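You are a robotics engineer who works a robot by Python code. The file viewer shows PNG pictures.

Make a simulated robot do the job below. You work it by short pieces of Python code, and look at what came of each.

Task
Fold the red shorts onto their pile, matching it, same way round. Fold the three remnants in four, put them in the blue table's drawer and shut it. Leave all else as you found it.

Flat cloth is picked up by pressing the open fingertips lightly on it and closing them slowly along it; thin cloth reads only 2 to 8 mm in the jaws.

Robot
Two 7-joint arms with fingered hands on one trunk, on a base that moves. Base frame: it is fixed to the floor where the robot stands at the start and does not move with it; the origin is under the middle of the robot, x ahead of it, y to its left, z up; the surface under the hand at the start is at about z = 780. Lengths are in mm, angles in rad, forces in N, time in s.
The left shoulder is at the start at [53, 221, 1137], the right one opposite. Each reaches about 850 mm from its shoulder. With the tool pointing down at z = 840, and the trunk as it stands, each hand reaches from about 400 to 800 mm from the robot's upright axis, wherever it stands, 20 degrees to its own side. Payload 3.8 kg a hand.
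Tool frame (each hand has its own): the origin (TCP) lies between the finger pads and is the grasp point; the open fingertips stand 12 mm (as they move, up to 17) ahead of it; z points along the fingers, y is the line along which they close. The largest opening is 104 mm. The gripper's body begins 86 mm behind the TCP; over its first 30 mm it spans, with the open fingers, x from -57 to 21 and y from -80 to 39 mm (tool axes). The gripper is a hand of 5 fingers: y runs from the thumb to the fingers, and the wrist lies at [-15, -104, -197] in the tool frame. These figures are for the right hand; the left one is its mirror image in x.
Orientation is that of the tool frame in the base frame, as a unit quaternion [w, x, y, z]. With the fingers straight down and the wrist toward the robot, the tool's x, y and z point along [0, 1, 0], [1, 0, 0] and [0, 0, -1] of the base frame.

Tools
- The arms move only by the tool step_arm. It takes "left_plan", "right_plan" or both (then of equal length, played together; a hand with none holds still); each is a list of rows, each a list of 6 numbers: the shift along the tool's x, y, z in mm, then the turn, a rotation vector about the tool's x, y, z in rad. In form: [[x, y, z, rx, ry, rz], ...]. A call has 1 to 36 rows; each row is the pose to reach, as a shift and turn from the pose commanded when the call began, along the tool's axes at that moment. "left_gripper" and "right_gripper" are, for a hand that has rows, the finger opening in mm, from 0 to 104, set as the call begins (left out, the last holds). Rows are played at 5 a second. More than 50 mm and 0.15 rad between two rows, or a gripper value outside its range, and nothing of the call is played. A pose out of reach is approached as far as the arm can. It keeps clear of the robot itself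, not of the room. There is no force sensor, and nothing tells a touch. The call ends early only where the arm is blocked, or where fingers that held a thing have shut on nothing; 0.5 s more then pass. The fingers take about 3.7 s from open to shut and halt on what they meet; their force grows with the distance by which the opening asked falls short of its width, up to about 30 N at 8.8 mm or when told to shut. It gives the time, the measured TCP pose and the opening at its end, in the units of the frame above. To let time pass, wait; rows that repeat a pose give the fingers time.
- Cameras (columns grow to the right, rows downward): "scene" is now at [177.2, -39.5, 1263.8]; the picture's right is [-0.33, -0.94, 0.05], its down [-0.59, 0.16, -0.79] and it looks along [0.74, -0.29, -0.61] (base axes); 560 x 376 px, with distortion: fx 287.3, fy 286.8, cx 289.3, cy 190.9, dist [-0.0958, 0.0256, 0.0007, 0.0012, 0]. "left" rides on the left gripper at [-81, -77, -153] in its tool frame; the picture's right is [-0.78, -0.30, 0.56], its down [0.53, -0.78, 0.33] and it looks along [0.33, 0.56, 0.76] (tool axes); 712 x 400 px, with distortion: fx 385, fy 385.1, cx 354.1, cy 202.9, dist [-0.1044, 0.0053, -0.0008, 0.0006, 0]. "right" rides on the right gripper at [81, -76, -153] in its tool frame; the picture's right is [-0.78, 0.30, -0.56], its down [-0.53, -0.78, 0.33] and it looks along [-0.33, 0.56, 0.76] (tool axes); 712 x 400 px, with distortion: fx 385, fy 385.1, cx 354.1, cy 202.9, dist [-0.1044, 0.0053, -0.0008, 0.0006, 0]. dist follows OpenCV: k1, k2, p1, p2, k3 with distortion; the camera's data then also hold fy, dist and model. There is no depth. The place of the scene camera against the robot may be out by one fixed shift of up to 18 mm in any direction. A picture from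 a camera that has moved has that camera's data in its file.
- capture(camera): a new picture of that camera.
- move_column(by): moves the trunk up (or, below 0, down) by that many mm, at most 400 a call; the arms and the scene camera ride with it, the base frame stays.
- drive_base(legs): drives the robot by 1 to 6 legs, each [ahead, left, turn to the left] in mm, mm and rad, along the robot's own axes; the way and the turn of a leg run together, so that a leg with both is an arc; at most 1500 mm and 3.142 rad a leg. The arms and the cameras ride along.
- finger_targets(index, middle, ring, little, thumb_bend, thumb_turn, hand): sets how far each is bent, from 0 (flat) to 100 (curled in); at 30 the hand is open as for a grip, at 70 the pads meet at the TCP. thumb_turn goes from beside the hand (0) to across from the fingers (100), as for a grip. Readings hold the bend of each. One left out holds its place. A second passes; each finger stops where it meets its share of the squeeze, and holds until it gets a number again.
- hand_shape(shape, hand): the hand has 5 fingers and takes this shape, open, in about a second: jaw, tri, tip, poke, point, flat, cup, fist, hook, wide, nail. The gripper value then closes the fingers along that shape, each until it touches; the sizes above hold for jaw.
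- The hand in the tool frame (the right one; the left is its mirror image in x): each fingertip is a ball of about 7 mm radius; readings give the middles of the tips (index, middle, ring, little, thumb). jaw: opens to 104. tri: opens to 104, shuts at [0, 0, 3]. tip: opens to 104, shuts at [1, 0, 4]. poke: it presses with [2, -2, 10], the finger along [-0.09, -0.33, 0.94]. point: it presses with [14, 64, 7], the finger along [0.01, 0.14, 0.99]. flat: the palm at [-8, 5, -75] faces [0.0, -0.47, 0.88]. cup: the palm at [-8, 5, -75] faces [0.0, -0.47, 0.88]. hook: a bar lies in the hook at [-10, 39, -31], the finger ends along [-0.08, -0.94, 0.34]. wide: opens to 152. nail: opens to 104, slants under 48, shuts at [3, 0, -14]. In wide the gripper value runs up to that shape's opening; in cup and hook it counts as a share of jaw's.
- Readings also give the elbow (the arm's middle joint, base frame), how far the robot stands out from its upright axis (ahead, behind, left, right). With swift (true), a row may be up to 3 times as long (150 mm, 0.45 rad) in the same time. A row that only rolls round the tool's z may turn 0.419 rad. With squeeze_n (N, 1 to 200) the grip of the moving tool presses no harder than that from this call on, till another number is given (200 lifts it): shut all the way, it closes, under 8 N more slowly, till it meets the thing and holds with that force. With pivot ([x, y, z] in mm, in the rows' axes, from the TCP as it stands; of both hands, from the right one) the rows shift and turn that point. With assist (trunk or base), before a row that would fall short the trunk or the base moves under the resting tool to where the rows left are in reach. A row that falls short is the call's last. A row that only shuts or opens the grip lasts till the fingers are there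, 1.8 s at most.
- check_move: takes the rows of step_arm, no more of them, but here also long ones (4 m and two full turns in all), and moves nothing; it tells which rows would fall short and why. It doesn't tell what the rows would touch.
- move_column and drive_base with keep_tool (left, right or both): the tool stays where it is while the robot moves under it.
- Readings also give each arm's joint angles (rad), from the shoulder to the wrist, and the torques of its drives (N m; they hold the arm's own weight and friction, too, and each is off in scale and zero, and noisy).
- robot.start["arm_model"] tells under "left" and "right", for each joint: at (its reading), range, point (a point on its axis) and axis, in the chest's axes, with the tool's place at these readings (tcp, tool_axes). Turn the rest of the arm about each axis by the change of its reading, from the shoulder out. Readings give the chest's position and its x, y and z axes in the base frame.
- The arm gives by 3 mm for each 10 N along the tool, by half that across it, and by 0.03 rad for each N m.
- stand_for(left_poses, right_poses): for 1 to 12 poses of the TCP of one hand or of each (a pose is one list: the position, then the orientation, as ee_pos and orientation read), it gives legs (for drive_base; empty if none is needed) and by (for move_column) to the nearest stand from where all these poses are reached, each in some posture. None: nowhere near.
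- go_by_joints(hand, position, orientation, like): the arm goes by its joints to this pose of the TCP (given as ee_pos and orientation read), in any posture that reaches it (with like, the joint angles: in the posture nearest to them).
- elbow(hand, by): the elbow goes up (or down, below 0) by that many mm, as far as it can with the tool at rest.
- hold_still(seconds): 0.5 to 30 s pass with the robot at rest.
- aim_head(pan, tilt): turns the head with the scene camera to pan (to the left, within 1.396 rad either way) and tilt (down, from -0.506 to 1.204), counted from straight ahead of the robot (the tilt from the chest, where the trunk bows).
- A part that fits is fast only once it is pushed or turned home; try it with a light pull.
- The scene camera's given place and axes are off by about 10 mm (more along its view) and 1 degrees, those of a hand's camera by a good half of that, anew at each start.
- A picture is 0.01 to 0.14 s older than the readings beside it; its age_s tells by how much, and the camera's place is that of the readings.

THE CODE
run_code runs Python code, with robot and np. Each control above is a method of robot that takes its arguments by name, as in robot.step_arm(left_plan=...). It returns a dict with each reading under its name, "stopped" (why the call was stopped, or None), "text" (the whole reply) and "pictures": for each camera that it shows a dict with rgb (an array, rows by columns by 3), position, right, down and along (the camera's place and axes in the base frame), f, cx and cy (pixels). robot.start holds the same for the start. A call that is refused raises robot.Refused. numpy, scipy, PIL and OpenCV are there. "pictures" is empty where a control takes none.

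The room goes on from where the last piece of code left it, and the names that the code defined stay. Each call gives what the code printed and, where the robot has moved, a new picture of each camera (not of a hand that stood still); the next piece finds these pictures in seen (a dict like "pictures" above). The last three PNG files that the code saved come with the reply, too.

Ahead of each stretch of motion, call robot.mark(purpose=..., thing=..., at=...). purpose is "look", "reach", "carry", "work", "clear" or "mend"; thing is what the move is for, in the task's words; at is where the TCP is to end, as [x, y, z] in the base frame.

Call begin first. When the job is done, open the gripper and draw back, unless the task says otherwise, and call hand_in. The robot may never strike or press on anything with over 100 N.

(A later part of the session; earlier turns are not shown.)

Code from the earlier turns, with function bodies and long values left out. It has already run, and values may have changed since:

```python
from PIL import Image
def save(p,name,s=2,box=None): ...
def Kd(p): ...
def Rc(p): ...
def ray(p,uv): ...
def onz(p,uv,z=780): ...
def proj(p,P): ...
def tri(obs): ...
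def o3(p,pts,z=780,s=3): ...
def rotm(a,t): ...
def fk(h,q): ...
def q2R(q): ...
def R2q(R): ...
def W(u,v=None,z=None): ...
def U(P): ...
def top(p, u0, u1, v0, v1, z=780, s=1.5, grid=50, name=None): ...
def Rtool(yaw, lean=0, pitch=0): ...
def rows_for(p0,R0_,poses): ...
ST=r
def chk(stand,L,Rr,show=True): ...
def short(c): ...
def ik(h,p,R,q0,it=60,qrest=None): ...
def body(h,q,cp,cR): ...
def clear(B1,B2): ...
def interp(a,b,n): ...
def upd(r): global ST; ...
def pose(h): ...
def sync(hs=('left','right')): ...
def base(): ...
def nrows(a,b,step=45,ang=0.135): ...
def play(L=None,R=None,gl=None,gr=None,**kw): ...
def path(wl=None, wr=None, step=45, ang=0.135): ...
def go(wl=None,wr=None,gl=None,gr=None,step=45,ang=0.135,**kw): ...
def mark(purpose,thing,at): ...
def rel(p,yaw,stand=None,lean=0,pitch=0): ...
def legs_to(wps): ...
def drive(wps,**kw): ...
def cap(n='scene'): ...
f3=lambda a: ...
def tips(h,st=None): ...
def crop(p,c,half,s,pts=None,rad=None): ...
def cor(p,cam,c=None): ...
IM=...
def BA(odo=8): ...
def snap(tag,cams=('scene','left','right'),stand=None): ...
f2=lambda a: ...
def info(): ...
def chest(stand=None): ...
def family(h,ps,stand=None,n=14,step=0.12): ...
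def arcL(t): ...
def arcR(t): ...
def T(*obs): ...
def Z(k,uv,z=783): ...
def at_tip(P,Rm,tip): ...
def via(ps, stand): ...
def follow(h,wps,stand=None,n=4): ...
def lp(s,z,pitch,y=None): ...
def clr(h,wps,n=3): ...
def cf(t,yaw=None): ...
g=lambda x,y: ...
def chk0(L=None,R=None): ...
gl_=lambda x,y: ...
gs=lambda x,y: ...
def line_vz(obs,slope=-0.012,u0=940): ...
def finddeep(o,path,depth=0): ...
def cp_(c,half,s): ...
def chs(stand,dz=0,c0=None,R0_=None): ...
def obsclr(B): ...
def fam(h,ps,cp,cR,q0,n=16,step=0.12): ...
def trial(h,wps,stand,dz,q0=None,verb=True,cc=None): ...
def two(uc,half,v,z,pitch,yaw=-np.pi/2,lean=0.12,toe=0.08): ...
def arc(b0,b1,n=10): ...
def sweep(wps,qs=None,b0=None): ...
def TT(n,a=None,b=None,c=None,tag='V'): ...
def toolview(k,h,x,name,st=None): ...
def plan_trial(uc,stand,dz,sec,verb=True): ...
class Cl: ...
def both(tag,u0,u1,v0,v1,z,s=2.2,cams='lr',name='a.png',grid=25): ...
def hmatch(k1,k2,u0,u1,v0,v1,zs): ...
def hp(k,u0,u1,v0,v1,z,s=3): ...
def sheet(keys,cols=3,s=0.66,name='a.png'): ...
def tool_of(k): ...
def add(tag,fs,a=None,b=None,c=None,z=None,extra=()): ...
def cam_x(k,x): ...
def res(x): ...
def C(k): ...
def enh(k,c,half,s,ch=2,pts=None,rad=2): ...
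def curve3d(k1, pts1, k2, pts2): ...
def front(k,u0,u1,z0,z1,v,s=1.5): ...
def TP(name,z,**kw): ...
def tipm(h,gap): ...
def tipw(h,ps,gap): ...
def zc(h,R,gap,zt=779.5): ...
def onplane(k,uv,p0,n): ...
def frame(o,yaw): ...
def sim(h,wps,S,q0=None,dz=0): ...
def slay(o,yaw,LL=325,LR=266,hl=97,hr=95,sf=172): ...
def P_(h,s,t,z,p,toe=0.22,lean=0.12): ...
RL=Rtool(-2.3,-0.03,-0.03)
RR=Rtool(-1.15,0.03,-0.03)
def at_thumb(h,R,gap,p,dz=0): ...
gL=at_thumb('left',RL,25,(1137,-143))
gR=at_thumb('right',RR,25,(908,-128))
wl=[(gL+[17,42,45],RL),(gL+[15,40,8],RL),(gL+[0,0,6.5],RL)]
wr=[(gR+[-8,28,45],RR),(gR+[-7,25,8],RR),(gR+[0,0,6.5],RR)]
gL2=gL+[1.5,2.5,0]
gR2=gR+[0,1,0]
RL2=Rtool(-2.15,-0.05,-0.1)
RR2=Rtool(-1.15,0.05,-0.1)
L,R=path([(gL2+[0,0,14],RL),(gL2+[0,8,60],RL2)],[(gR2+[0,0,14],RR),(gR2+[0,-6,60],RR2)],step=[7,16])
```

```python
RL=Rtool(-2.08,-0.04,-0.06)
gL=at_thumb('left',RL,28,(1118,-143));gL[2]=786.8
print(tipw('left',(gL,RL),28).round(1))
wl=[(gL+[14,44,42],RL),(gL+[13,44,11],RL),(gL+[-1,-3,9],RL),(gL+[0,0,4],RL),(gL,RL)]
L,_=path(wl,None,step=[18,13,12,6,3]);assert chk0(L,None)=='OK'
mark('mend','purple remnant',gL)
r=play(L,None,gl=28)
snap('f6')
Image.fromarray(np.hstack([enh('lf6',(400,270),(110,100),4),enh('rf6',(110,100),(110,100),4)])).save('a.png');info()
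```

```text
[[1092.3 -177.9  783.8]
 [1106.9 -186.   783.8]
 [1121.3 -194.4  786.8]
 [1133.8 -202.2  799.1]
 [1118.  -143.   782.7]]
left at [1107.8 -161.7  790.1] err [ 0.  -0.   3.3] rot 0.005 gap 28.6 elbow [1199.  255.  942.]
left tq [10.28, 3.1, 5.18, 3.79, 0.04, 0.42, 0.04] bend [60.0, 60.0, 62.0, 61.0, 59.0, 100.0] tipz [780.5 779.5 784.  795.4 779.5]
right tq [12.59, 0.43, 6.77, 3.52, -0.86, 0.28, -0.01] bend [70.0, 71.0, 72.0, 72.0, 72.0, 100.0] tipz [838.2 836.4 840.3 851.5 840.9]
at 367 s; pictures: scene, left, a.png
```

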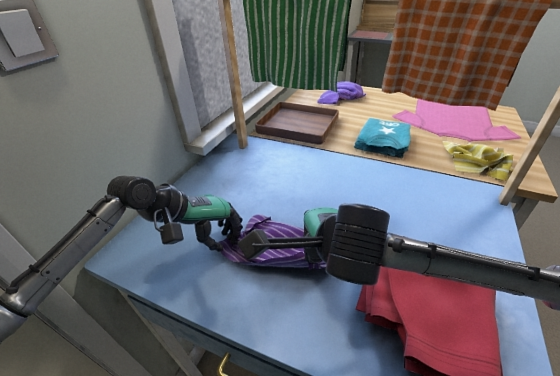

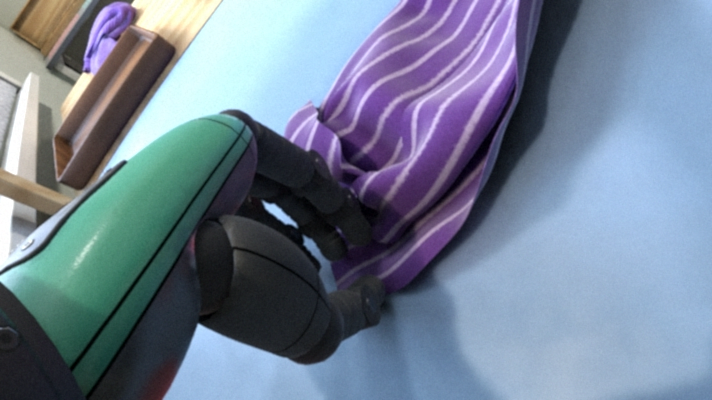

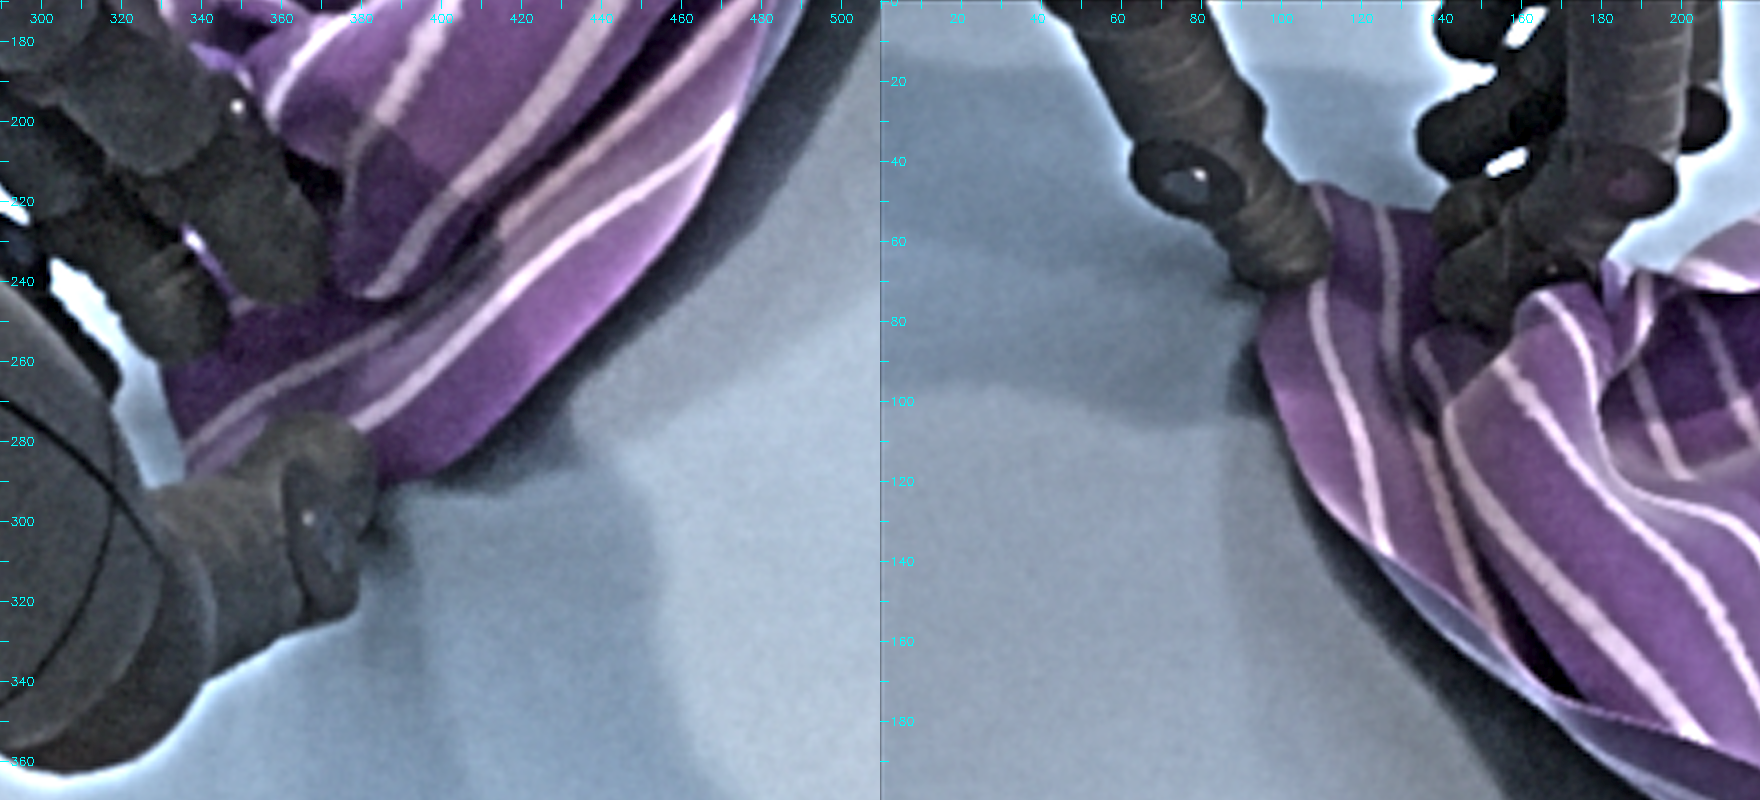

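```python
r=play([(gL,RL)]*7,None,gl=0)
snap('f7')
RL2=Rtool(-2.0,-0.05,-0.1)
L,_=path([(gL+[0,0,16],RL),(gL+[4,10,64],RL2)],None,step=[7,16])
r=play(L,None)
snap('f8')
Image.fromarray(np.vstack([np.hstack([enh('lf7',(400,270),(110,100),3),enh('rf7',(110,100),(110,100),3)]),np.hstack([enh('lf8',(400,270),(110,100),3),enh('rf8',(110,100),(110,100),3)])])).save('a.png')
save(IM['sf8'][0],'b.png',5,(170,160,390,320))
```

```text
STOPPED: stopped in row 7 (left hand): the held thing left the tool; the commanded pose is now the measured one
left at [1107.  -161.7  788.8] err [-0.8  0.   2. ] rot 0.003 gap 0.0 elbow [1199.  256.  942.]
time: 369.7
left_ee_pos: [1118.7, -4.5, 788.8]
left_orientation: [0.026, 0.982, -0.184, -0.025]
left_finger_gap: 0.0
left_shape: jaw
left_bend: [69.0, 72.0, 72.0, 71.0, 78.0, 100.0]
left_fingertips: [[-6.4, 8.0, 4.2], [11.0, 0.1, 1.1], [27.0, 1.3, 0.3], [42.9, 2.6, -11.2], [0.8, 7.8, -3.3]]
left_joint angles: [0.576, 0.723, -0.454, 1.669, 1.141, -1.108, -0.433]
left_joint torques: [11.61, 3.23, 6.44, 4.29, 0.09, 0.45, 0.02]
left_elbow: [1151.1, 422.1, 942.0]
right_ee_pos: [927.8, -21.3, 848.4]
right_orientation: [0.041, 0.959, 0.277, 0.038]
right_finger_gap: 0.0
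right_shape: jaw
right_bend: [7
left at [1112.1 -151.3  850.1] err [ 0.3  0.4 -0.7] rot 0.005 gap 2.9 elbow [1214.  270.  956.]
at 372 s; pictures: scene, left, a.png, b.png
```

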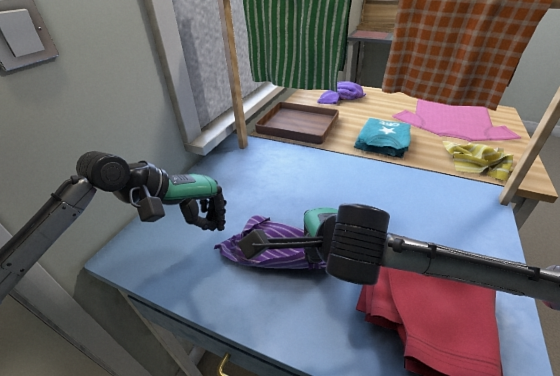

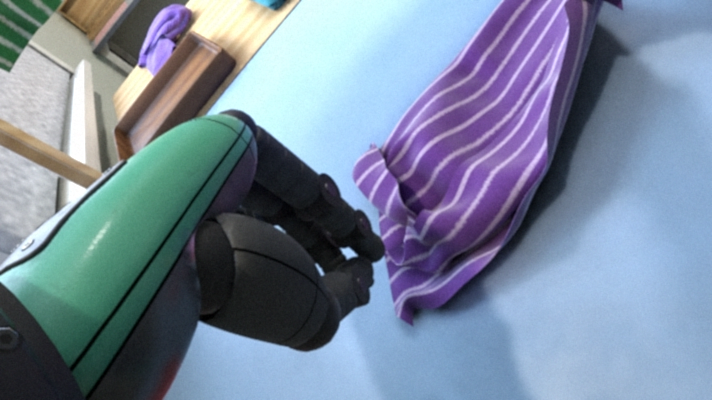

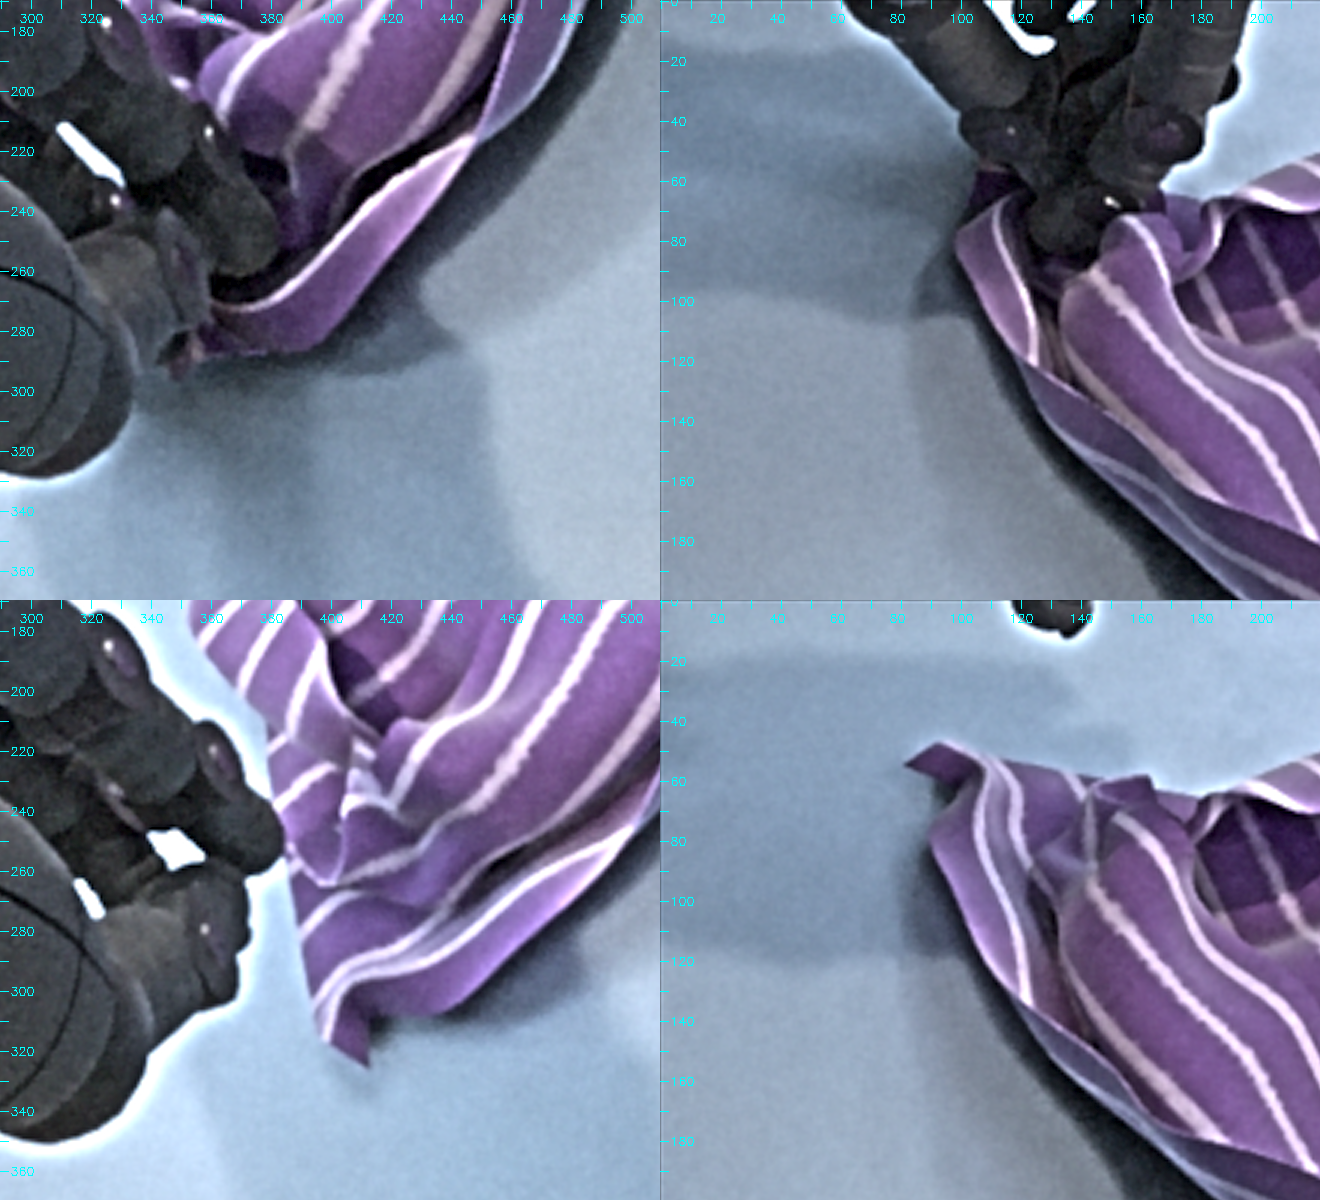

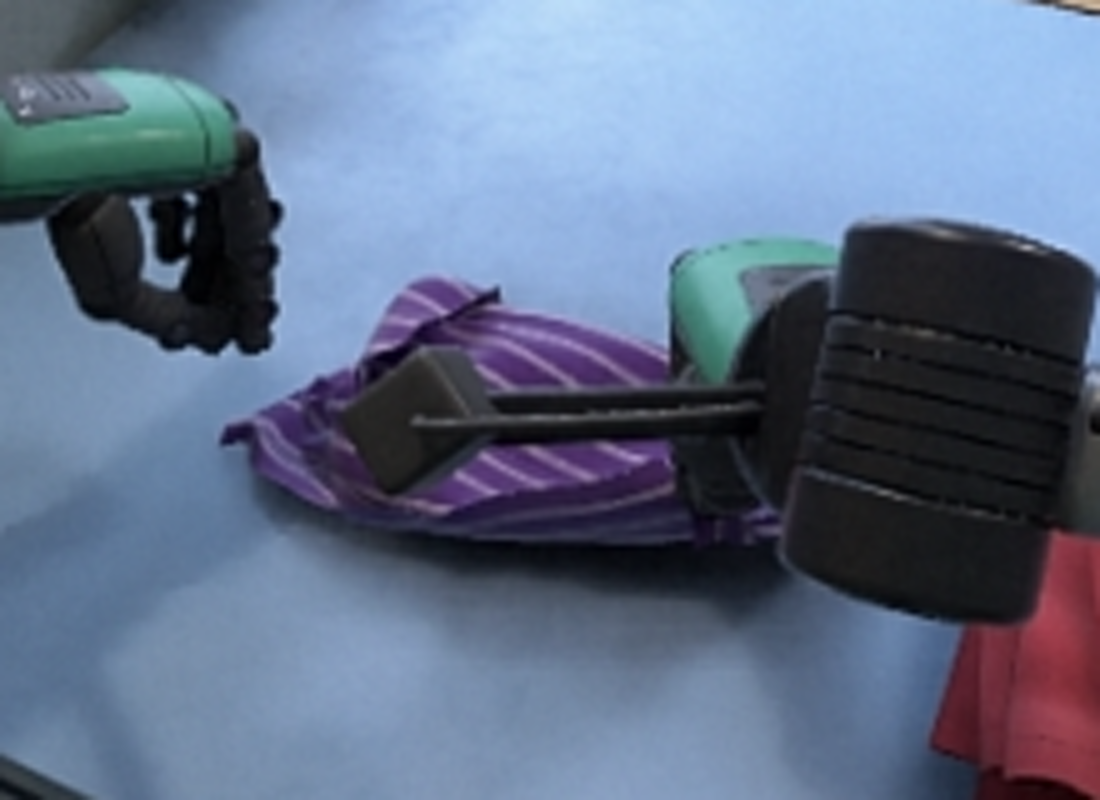

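```python
print(ST['left_fingertips'],ST['left_bend'])
b_=cp_((140,110),(80,80),7);c_=cp_((450,270),(80,80),7)
Image.fromarray(enh('rf8',(140,110),(80,80),7)).save('a.png')
Image.fromarray(enh('lf8',(450,270),(80,80),7)).save('b.png')
print(curve3d('lf8',[(412,325),(411,310),(425,308),(438,307),(455,293),(475,272),(495,252)],'rf8',[(81,54),(95,60),(97,66),(89,78),(94,94),(106,116),(121,135),(135,152),(160,172)]))
```

```text
[[-8.0, 6.5, 4.9], [12.2, 3.8, 3.3], [26.5, 4.1, 0.5], [41.9, 5.4, -12.0], [-0.2, -5.1, -0.1]] [67.0, 71.0, 71.0, 71.0, 66.0, 100.0]
[[1129.5 -156.2  758.7    0.1]
 [1119.  -148.9  786.3    0.1]
 [1113.1 -145.8  780.5    0.1]
 [1126.7 -250.5  548.7    0.1]
 [1097.4 -190.   666.8    0.1]
 [1078.2 -134.4  783.5    0.3]
 [1065.  -123.4  803.9    3.7]]
at 372 s; pictures: a.png, b.png
```

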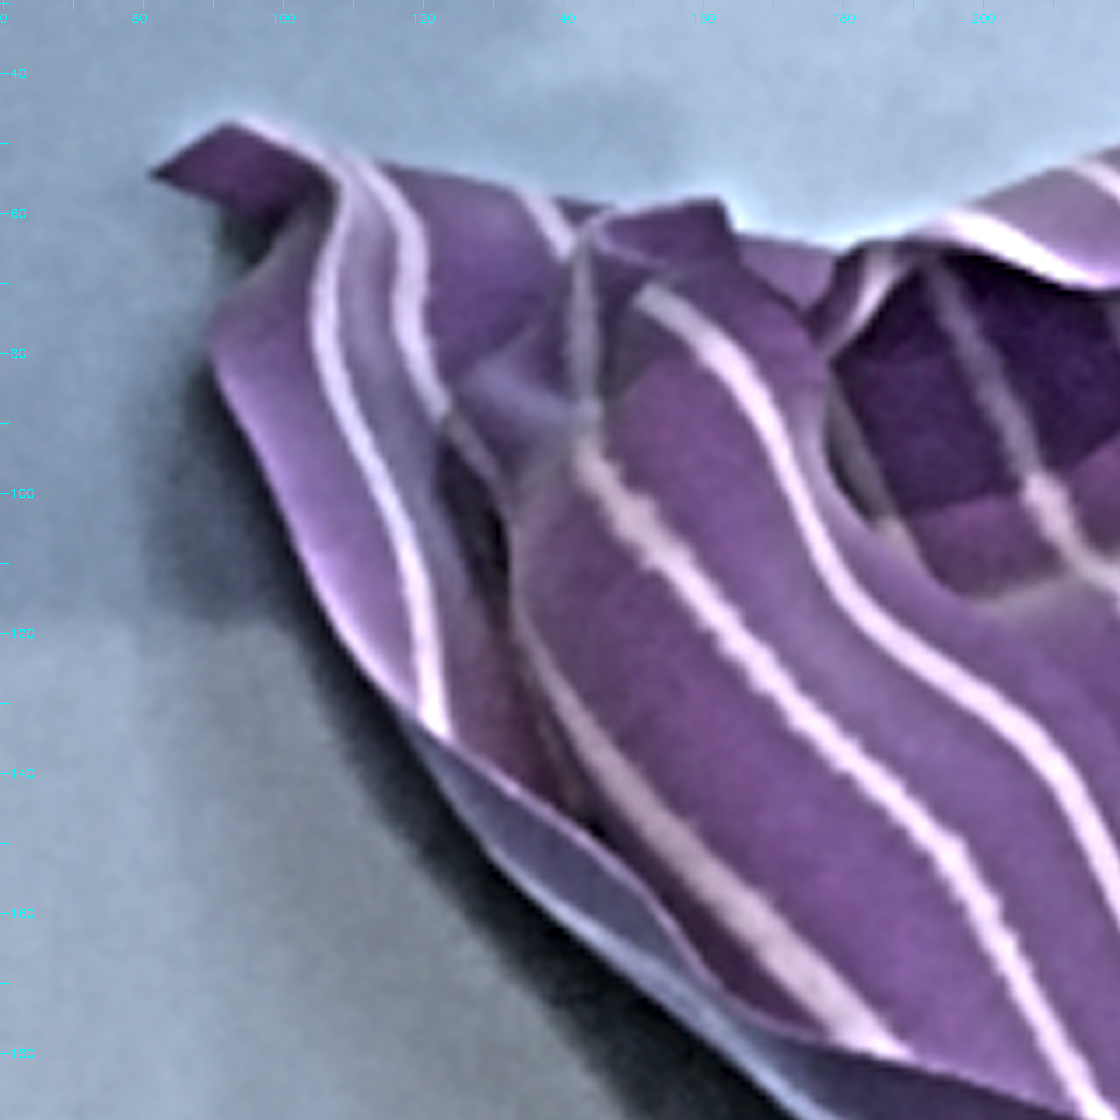

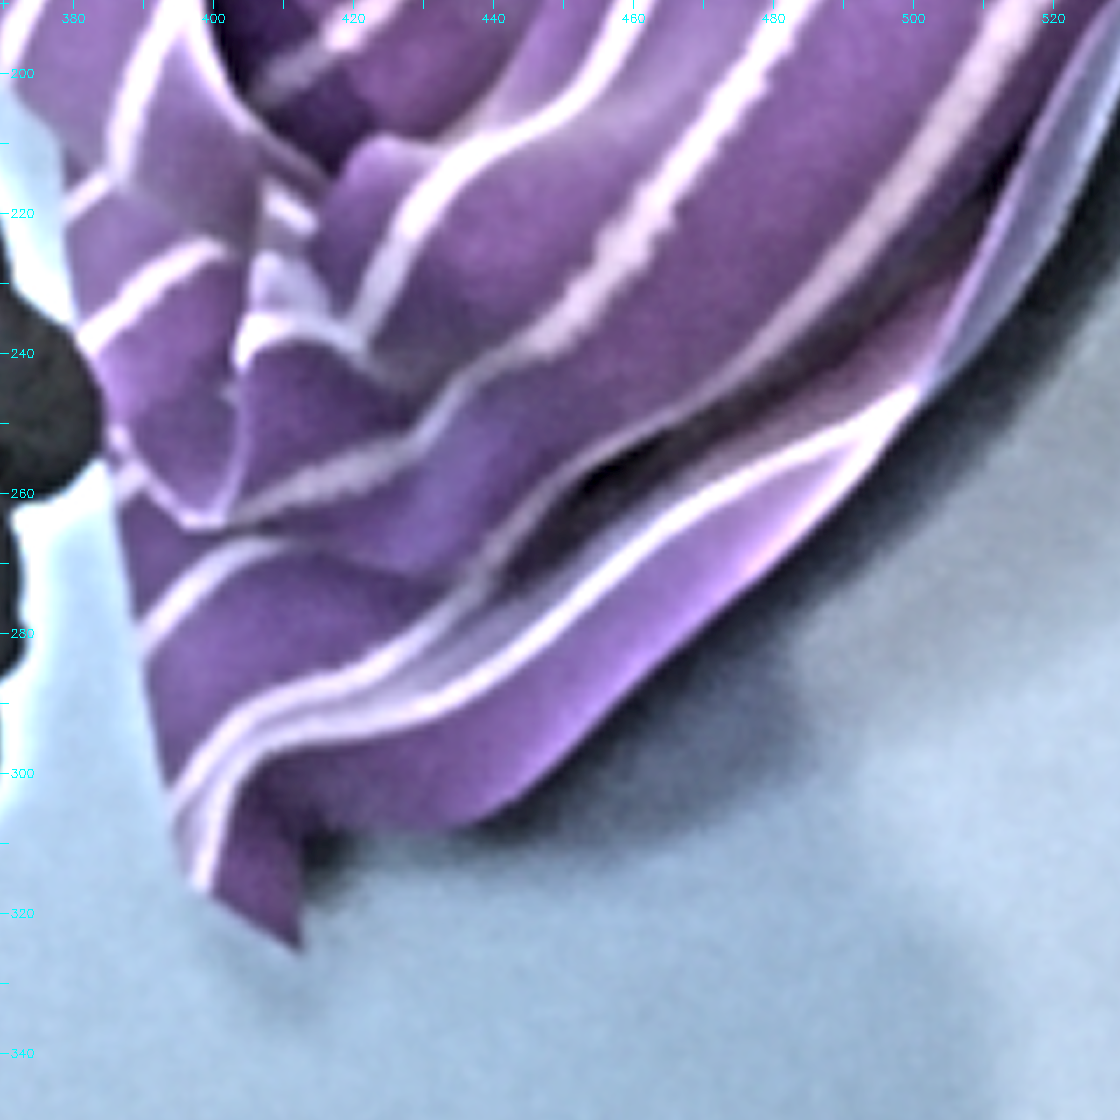

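```python
s_=lambda x,y:(170+(x+.5)/5-.5,160+(y+.5)/5-.5);a_=s_
TT('corner',(220,440),(150,175),(302,952),tag='f8')
TT('s1 end',(228,423),(232,122),(200,890),tag='f8')
TT('s2 end',None,(345,152),(175,805),tag='f8')
TT('s3 end',None,(520,190),(145,645),tag='f8')
TT('edge bend',(252,462),(207,350),(485,818),tag='f8')
TT('edge dent',None,(270,225),(305,828),tag='f8')
TT('flap s2',None,(588,460),(540,340),tag='f8')
TT('flap tip',None,(590,232),(205,522),tag='f8')
TT('edge far',(335,507),(400,705),(905,420),tag='f8')
```

```text
corner [1124.9 -143.6  785.4] [0.5, 0.8, 1.3]
s1 end [1127.1 -153.1  786.3] [0.9, 1.0, 0.4]
s2 end [1124.3 -162.7  782.9] [0.8, 0.8]
s3 end [1116.  -176.5  781.6] [0.8, 0.8]
edge bend [1106.5 -139.2  784.1] [0.9, 0.5, 1.2]
edge dent [1117.6 -151.2  783.6] [0.9, 0.9]
flap s2 [1073.4 -154.   799.3] [0.7, 0.7]
flap tip [1103.3 -174.9  789.3] [0.8, 0.8]
edge far [1061.1 -129.2  791.8] [0.6, 1.6, 1.1]
at 372 s; pictures: none, as the robot has not moved
```

```python
RL=Rtool(-2.0,-0.03,-0.1);d=np.array([np.cos(-2.0),np.sin(-2.0),0])
gL=at_thumb('left',RL,26,(1111,-145));gL[2]=787.8
print(tipw('left',(gL,RL),26).round(1))
wl=[(gL-19*d+[3,0,35],RL),(gL-19*d+[2,0,7],RL),(gL+2*d+[0,0,6],RL),(gL,RL)]
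L,_=path(wl,None,step=[12,10,8,3.5]);assert chk0(L,None)=='OK'
mark('mend','purple remnant',gL)
r=play(L,None,gl=26)
snap('f9')
Image.fromarray(np.hstack([enh('lf9',(400,270),(110,100),4),enh('rf9',(130,100),(110,100),4)])).save('a.png');info()
```

```text
[[1089.  -180.   785.5]
 [1104.2 -186.9  785.6]
 [1119.3 -193.9  788.9]
 [1132.5 -200.2  801.3]
 [1111.  -145.   783. ]]
left at [1103.  -164.   790.9] err [ 0.2 -0.7  3.1] rot 0.007 gap 25.1 elbow [1196.  267.  937.]
left tq [8.71, 3.1, 4.23, 3.37, -0.07, 0.13, 0.02] bend [59.0, 60.0, 60.0, 60.0, 60.0, 100.0] tipz [782.3 782.4 784.5 796.7 779. ]
right tq [12.62, 0.37, 6.82, 3.32, -0.83, 0.31, 0.03] bend [70.0, 71.0, 72.0, 72.0, 73.0, 100.0] tipz [838.2 836.4 840.3 851.5 840.9]
at 374 s; pictures: scene, left, a.png
```

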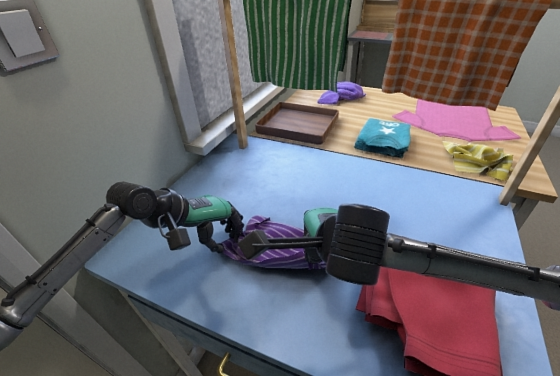

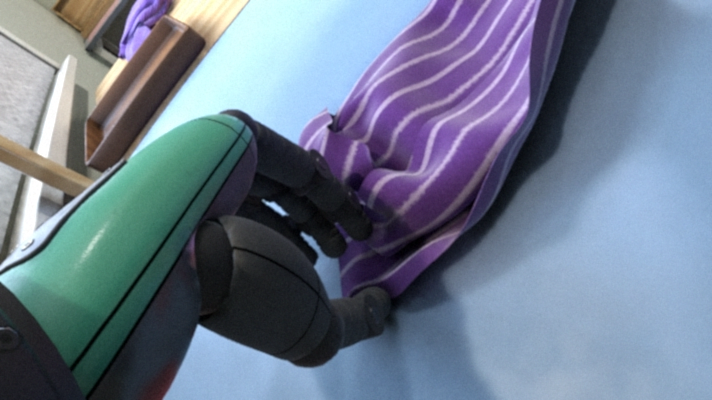

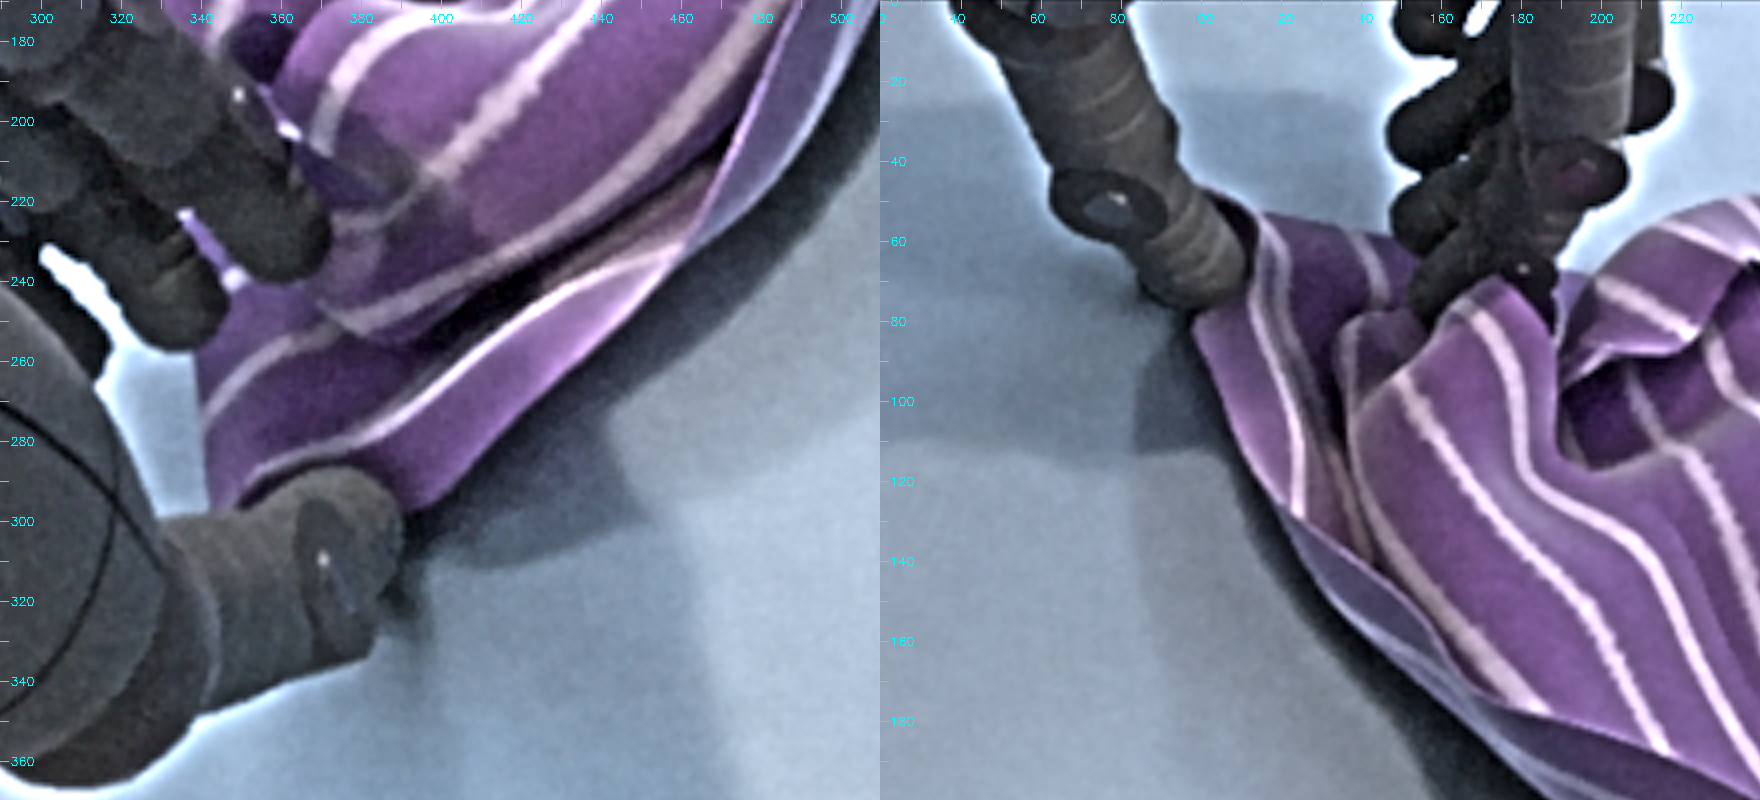

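```python
mark('mend','purple remnant',gL)
r=upd(robot.finger_targets(index=44,hand='left'))
print(ST['left_fingertips'],ST['left_bend'])
snap('g0')
Image.fromarray(np.hstack([enh('lg0',(380,240),(110,110),4),enh('rg0',(150,110),(110,110),4)])).save('a.png');info()
```

```text
[[-5.4, 40.7, 5.0], [9.9, 19.9, 3.4], [27.4, 20.6, 0.9], [41.7, 21.7, -11.6], [-0.4, -19.1, 2.9]] [44.0, 60.0, 60.0, 60.0, 61.0, 100.0]
left tq [8.43, 2.93, 4.48, 3.2, -0.18, 0.16, -0.05] bend [44.0, 60.0, 60.0, 60.0, 61.0, 100.0] tipz [783.5 782.6 784.7 796.9 779.4]
right tq [12.85, 0.04, 6.9, 3.57, -0.84, 0.26, 0.05] bend [70.0, 71.0, 72.0, 72.0, 73.0, 100.0] tipz [838.3 836.5 840.4 851.6 841. ]
at 375 s; pictures: scene, left, a.png
```

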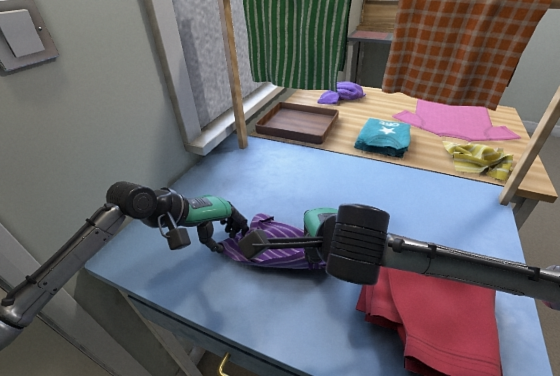

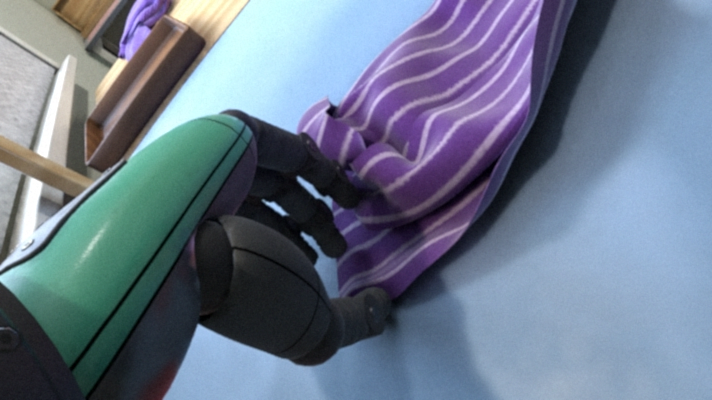

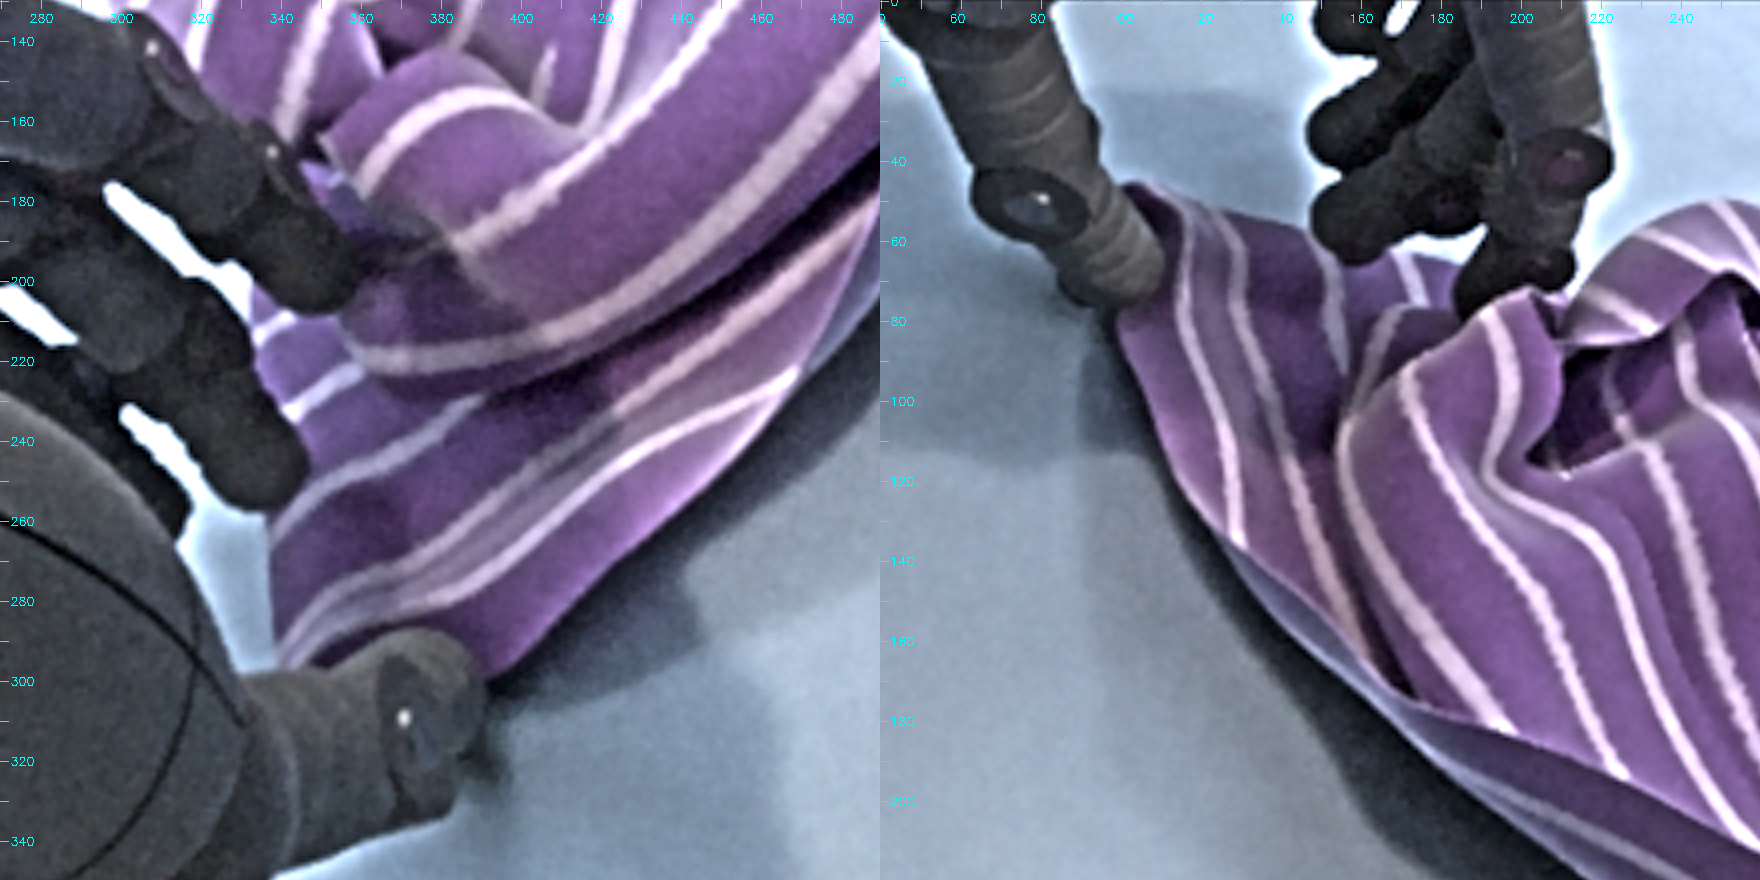

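```python
r=upd(robot.finger_targets(index=32,hand='left'))
RL3=Rtool(-2.0,0.0,-0.04)
gL3=gL+[-3,1,0];gL3[2]=788.0
r=play([(gL+[0,0,10],RL),(gL+[0,2,20],RL)],None)
r=play([(gL+[0,3,24],RL),(gL3+[1,5,22],RL3),(gL3+[1,6,18],RL3),(gL3+[1,6,11],RL3),(gL3+[0,3,6],RL3),(gL3+[0,0,3],RL3),(gL3,RL3)],None,gl=26)
snap('g1')
Image.fromarray(np.hstack([enh('lg1',(380,240),(110,110),4),enh('rg1',(150,110),(110,110),4)])).save('a.png');info()
```

```text
left at [1103.2 -161.7  807.1] err [ 0.5 -0.4 -0.7] rot 0.007 gap 59.0 elbow [1201.  267.  942.]
left at [1099.6 -163.2  789.5] err [-0.2 -0.9  1.5] rot 0.005 gap 25.0 elbow [1196.  257.  939.]
left tq [9.98, 2.89, 5.4, 3.66, -0.09, 0.02, 0.02] bend [61.0, 60.0, 60.0, 60.0, 61.0, 100.0] tipz [779.5 780.  782.6 795.2 779.1]
right tq [12.51, 0.24, 6.77, 3.51, -0.86, 0.31, 0.02] bend [70.0, 71.0, 72.0, 72.0, 73.0, 100.0] tipz [838.3 836.5 840.4 851.6 841. ]
at 379 s; pictures: scene, left, a.png
```

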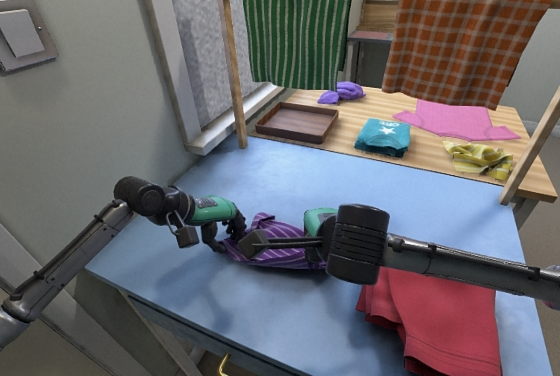

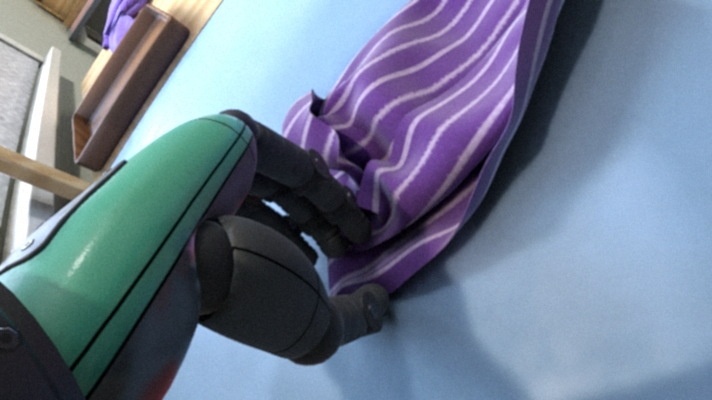

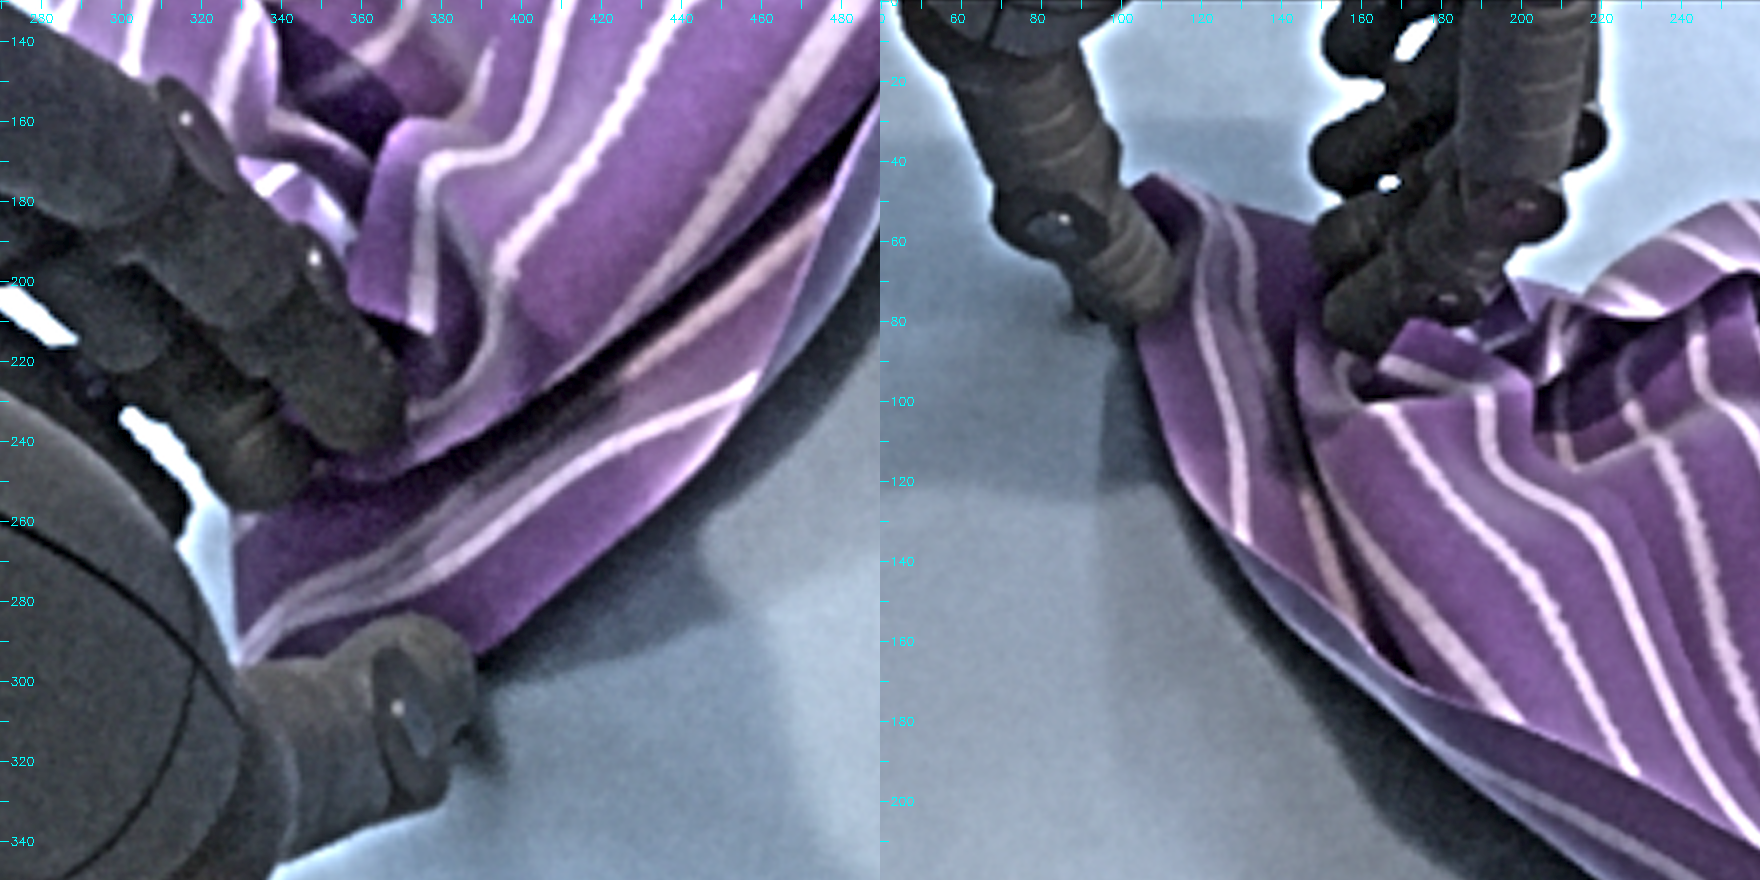

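```python
r=play([(gL3,RL3),(gL3,Rtool(-2.0,0,-0.06)),(gL3,Rtool(-2.0,0,-0.09))]+[(gL3,Rtool(-2.0,0,-0.12))]*4,None,gl=0,squeeze_n=12)
print(ST['left_fingertips'],ST['left_bend'])
snap('g2')
Image.fromarray(np.hstack([enh('lg2',(380,240),(110,110),4),enh('rg2',(150,110),(110,110),4)])).save('a.png');info()
```

```text
left at [1099.5 -162.8  790.3] err [-0.2 -0.5  2.3] rot 0.003 gap 0.0 elbow [1197.  272.  936.]
[[-4.5, 1.3, 2.6], [11.4, 3.9, 5.7], [27.6, -0.2, 0.6], [41.7, 2.2, -11.6], [3.4, -6.3, 3.0]] [71.0, 71.0, 72.0, 72.0, 70.0, 100.0]
left tq [9.38, 3.14, 5.18, 3.84, 0.09, 0.31, 0.02] bend [71.0, 71.0, 72.0, 72.0, 70.0, 100.0] tipz [780.9 778.1 782.6 795.  779.6]
right tq [12.81, -0.02, 6.75, 3.56, -0.84, 0.28, 0.02] bend [70.0, 71.0, 72.0, 72.0, 73.0, 100.0] tipz [838.3 836.5 840.4 851.6 841. ]
at 382 s; pictures: scene, left, a.png
```

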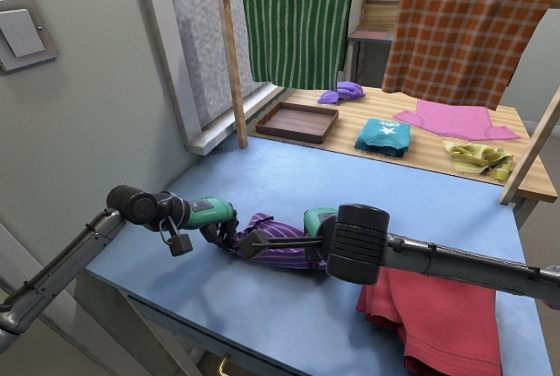

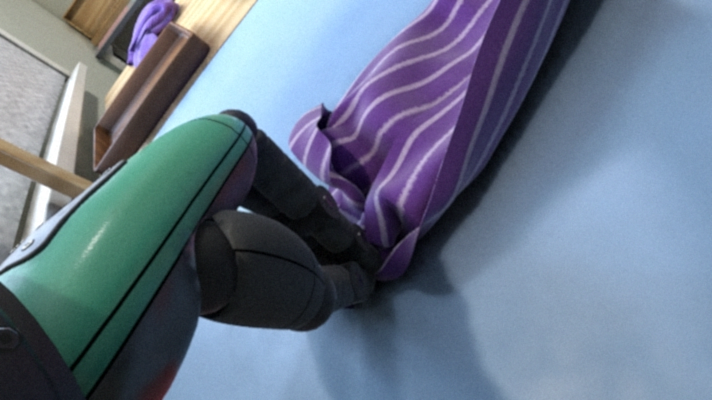

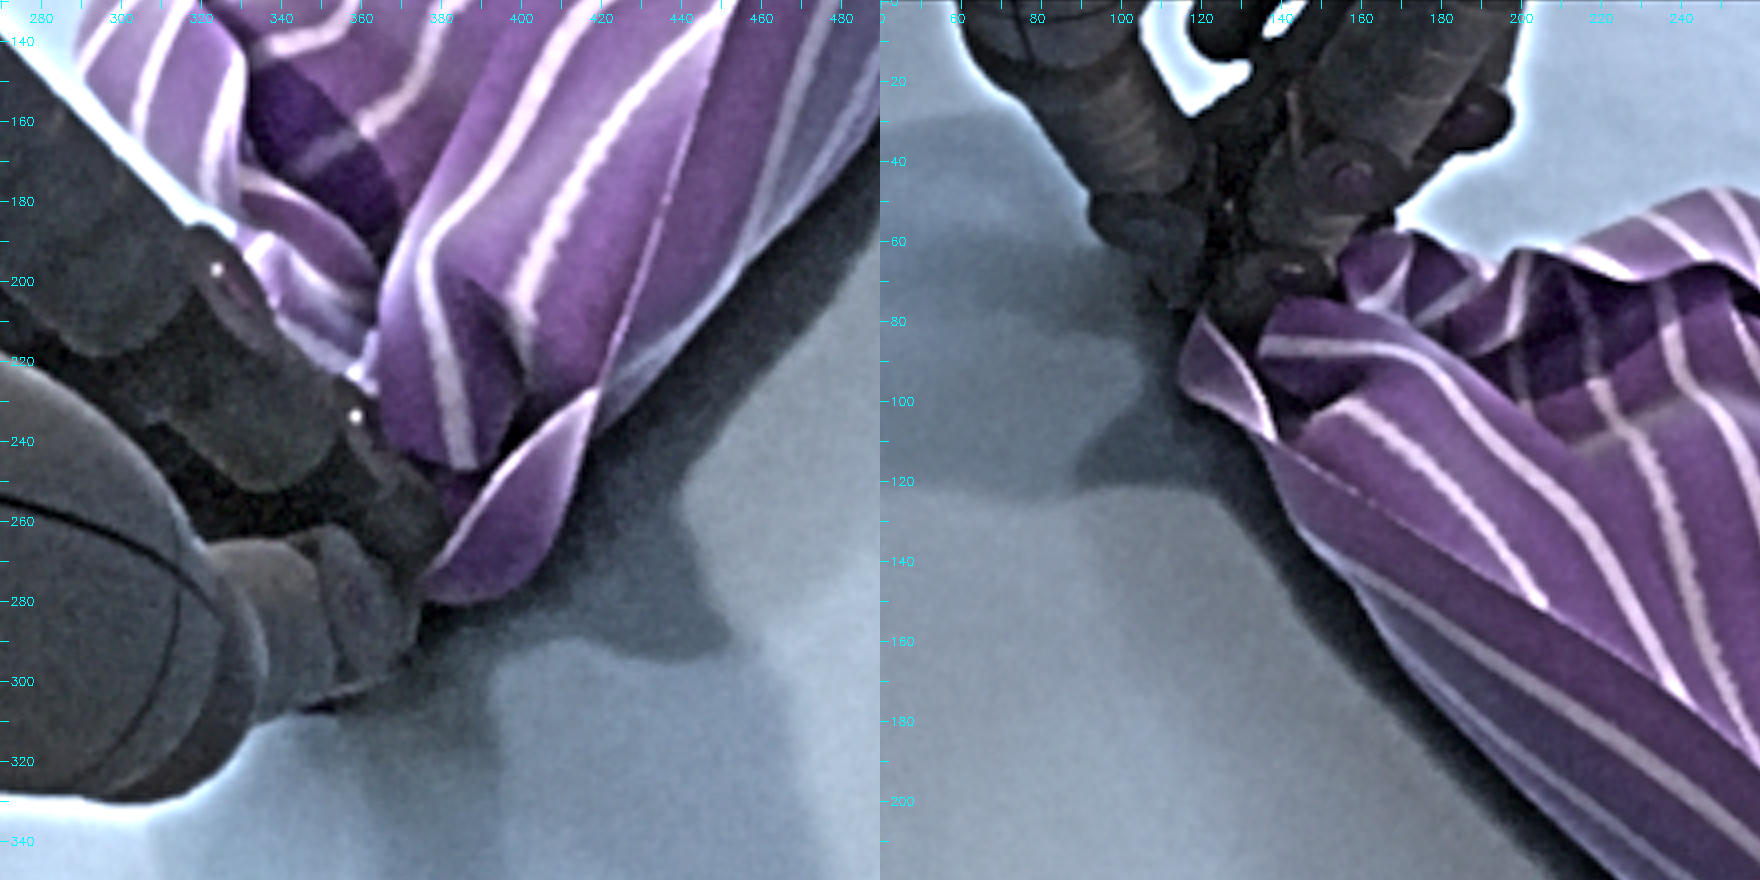

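```python
RL2=Rtool(-1.95,-0.05,-0.15)
L,_=path([(gL3+[0,0,16],Rtool(-2.0,0,-0.12)),(gL3+[6,14,62],RL2)],None,step=[7,16])
r=play(L,None)
snap('g3');print(ST['left_fingertips'])
Image.fromarray(np.hstack([enh('lg3',(400,240),(130,130),3),enh('rg3',(150,130),(150,130),3)])).save('a.png')
save(IM['sg3'][0],'b.png',5,(170,160,390,320))
```

```text
left at [1105.8 -148.4  849.3] err [ 0.1 -0.  -0.7] rot 0.003 gap 0.0 elbow [1213.  285.  951.]
[[-4.5, 1.3, 2.6], [11.4, 3.9, 5.7], [27.6, -0.2, 0.6], [41.7, 2.2, -11.6], [3.4, -6.3, 3.0]]
at 384 s; pictures: scene, left, a.png, b.png
```

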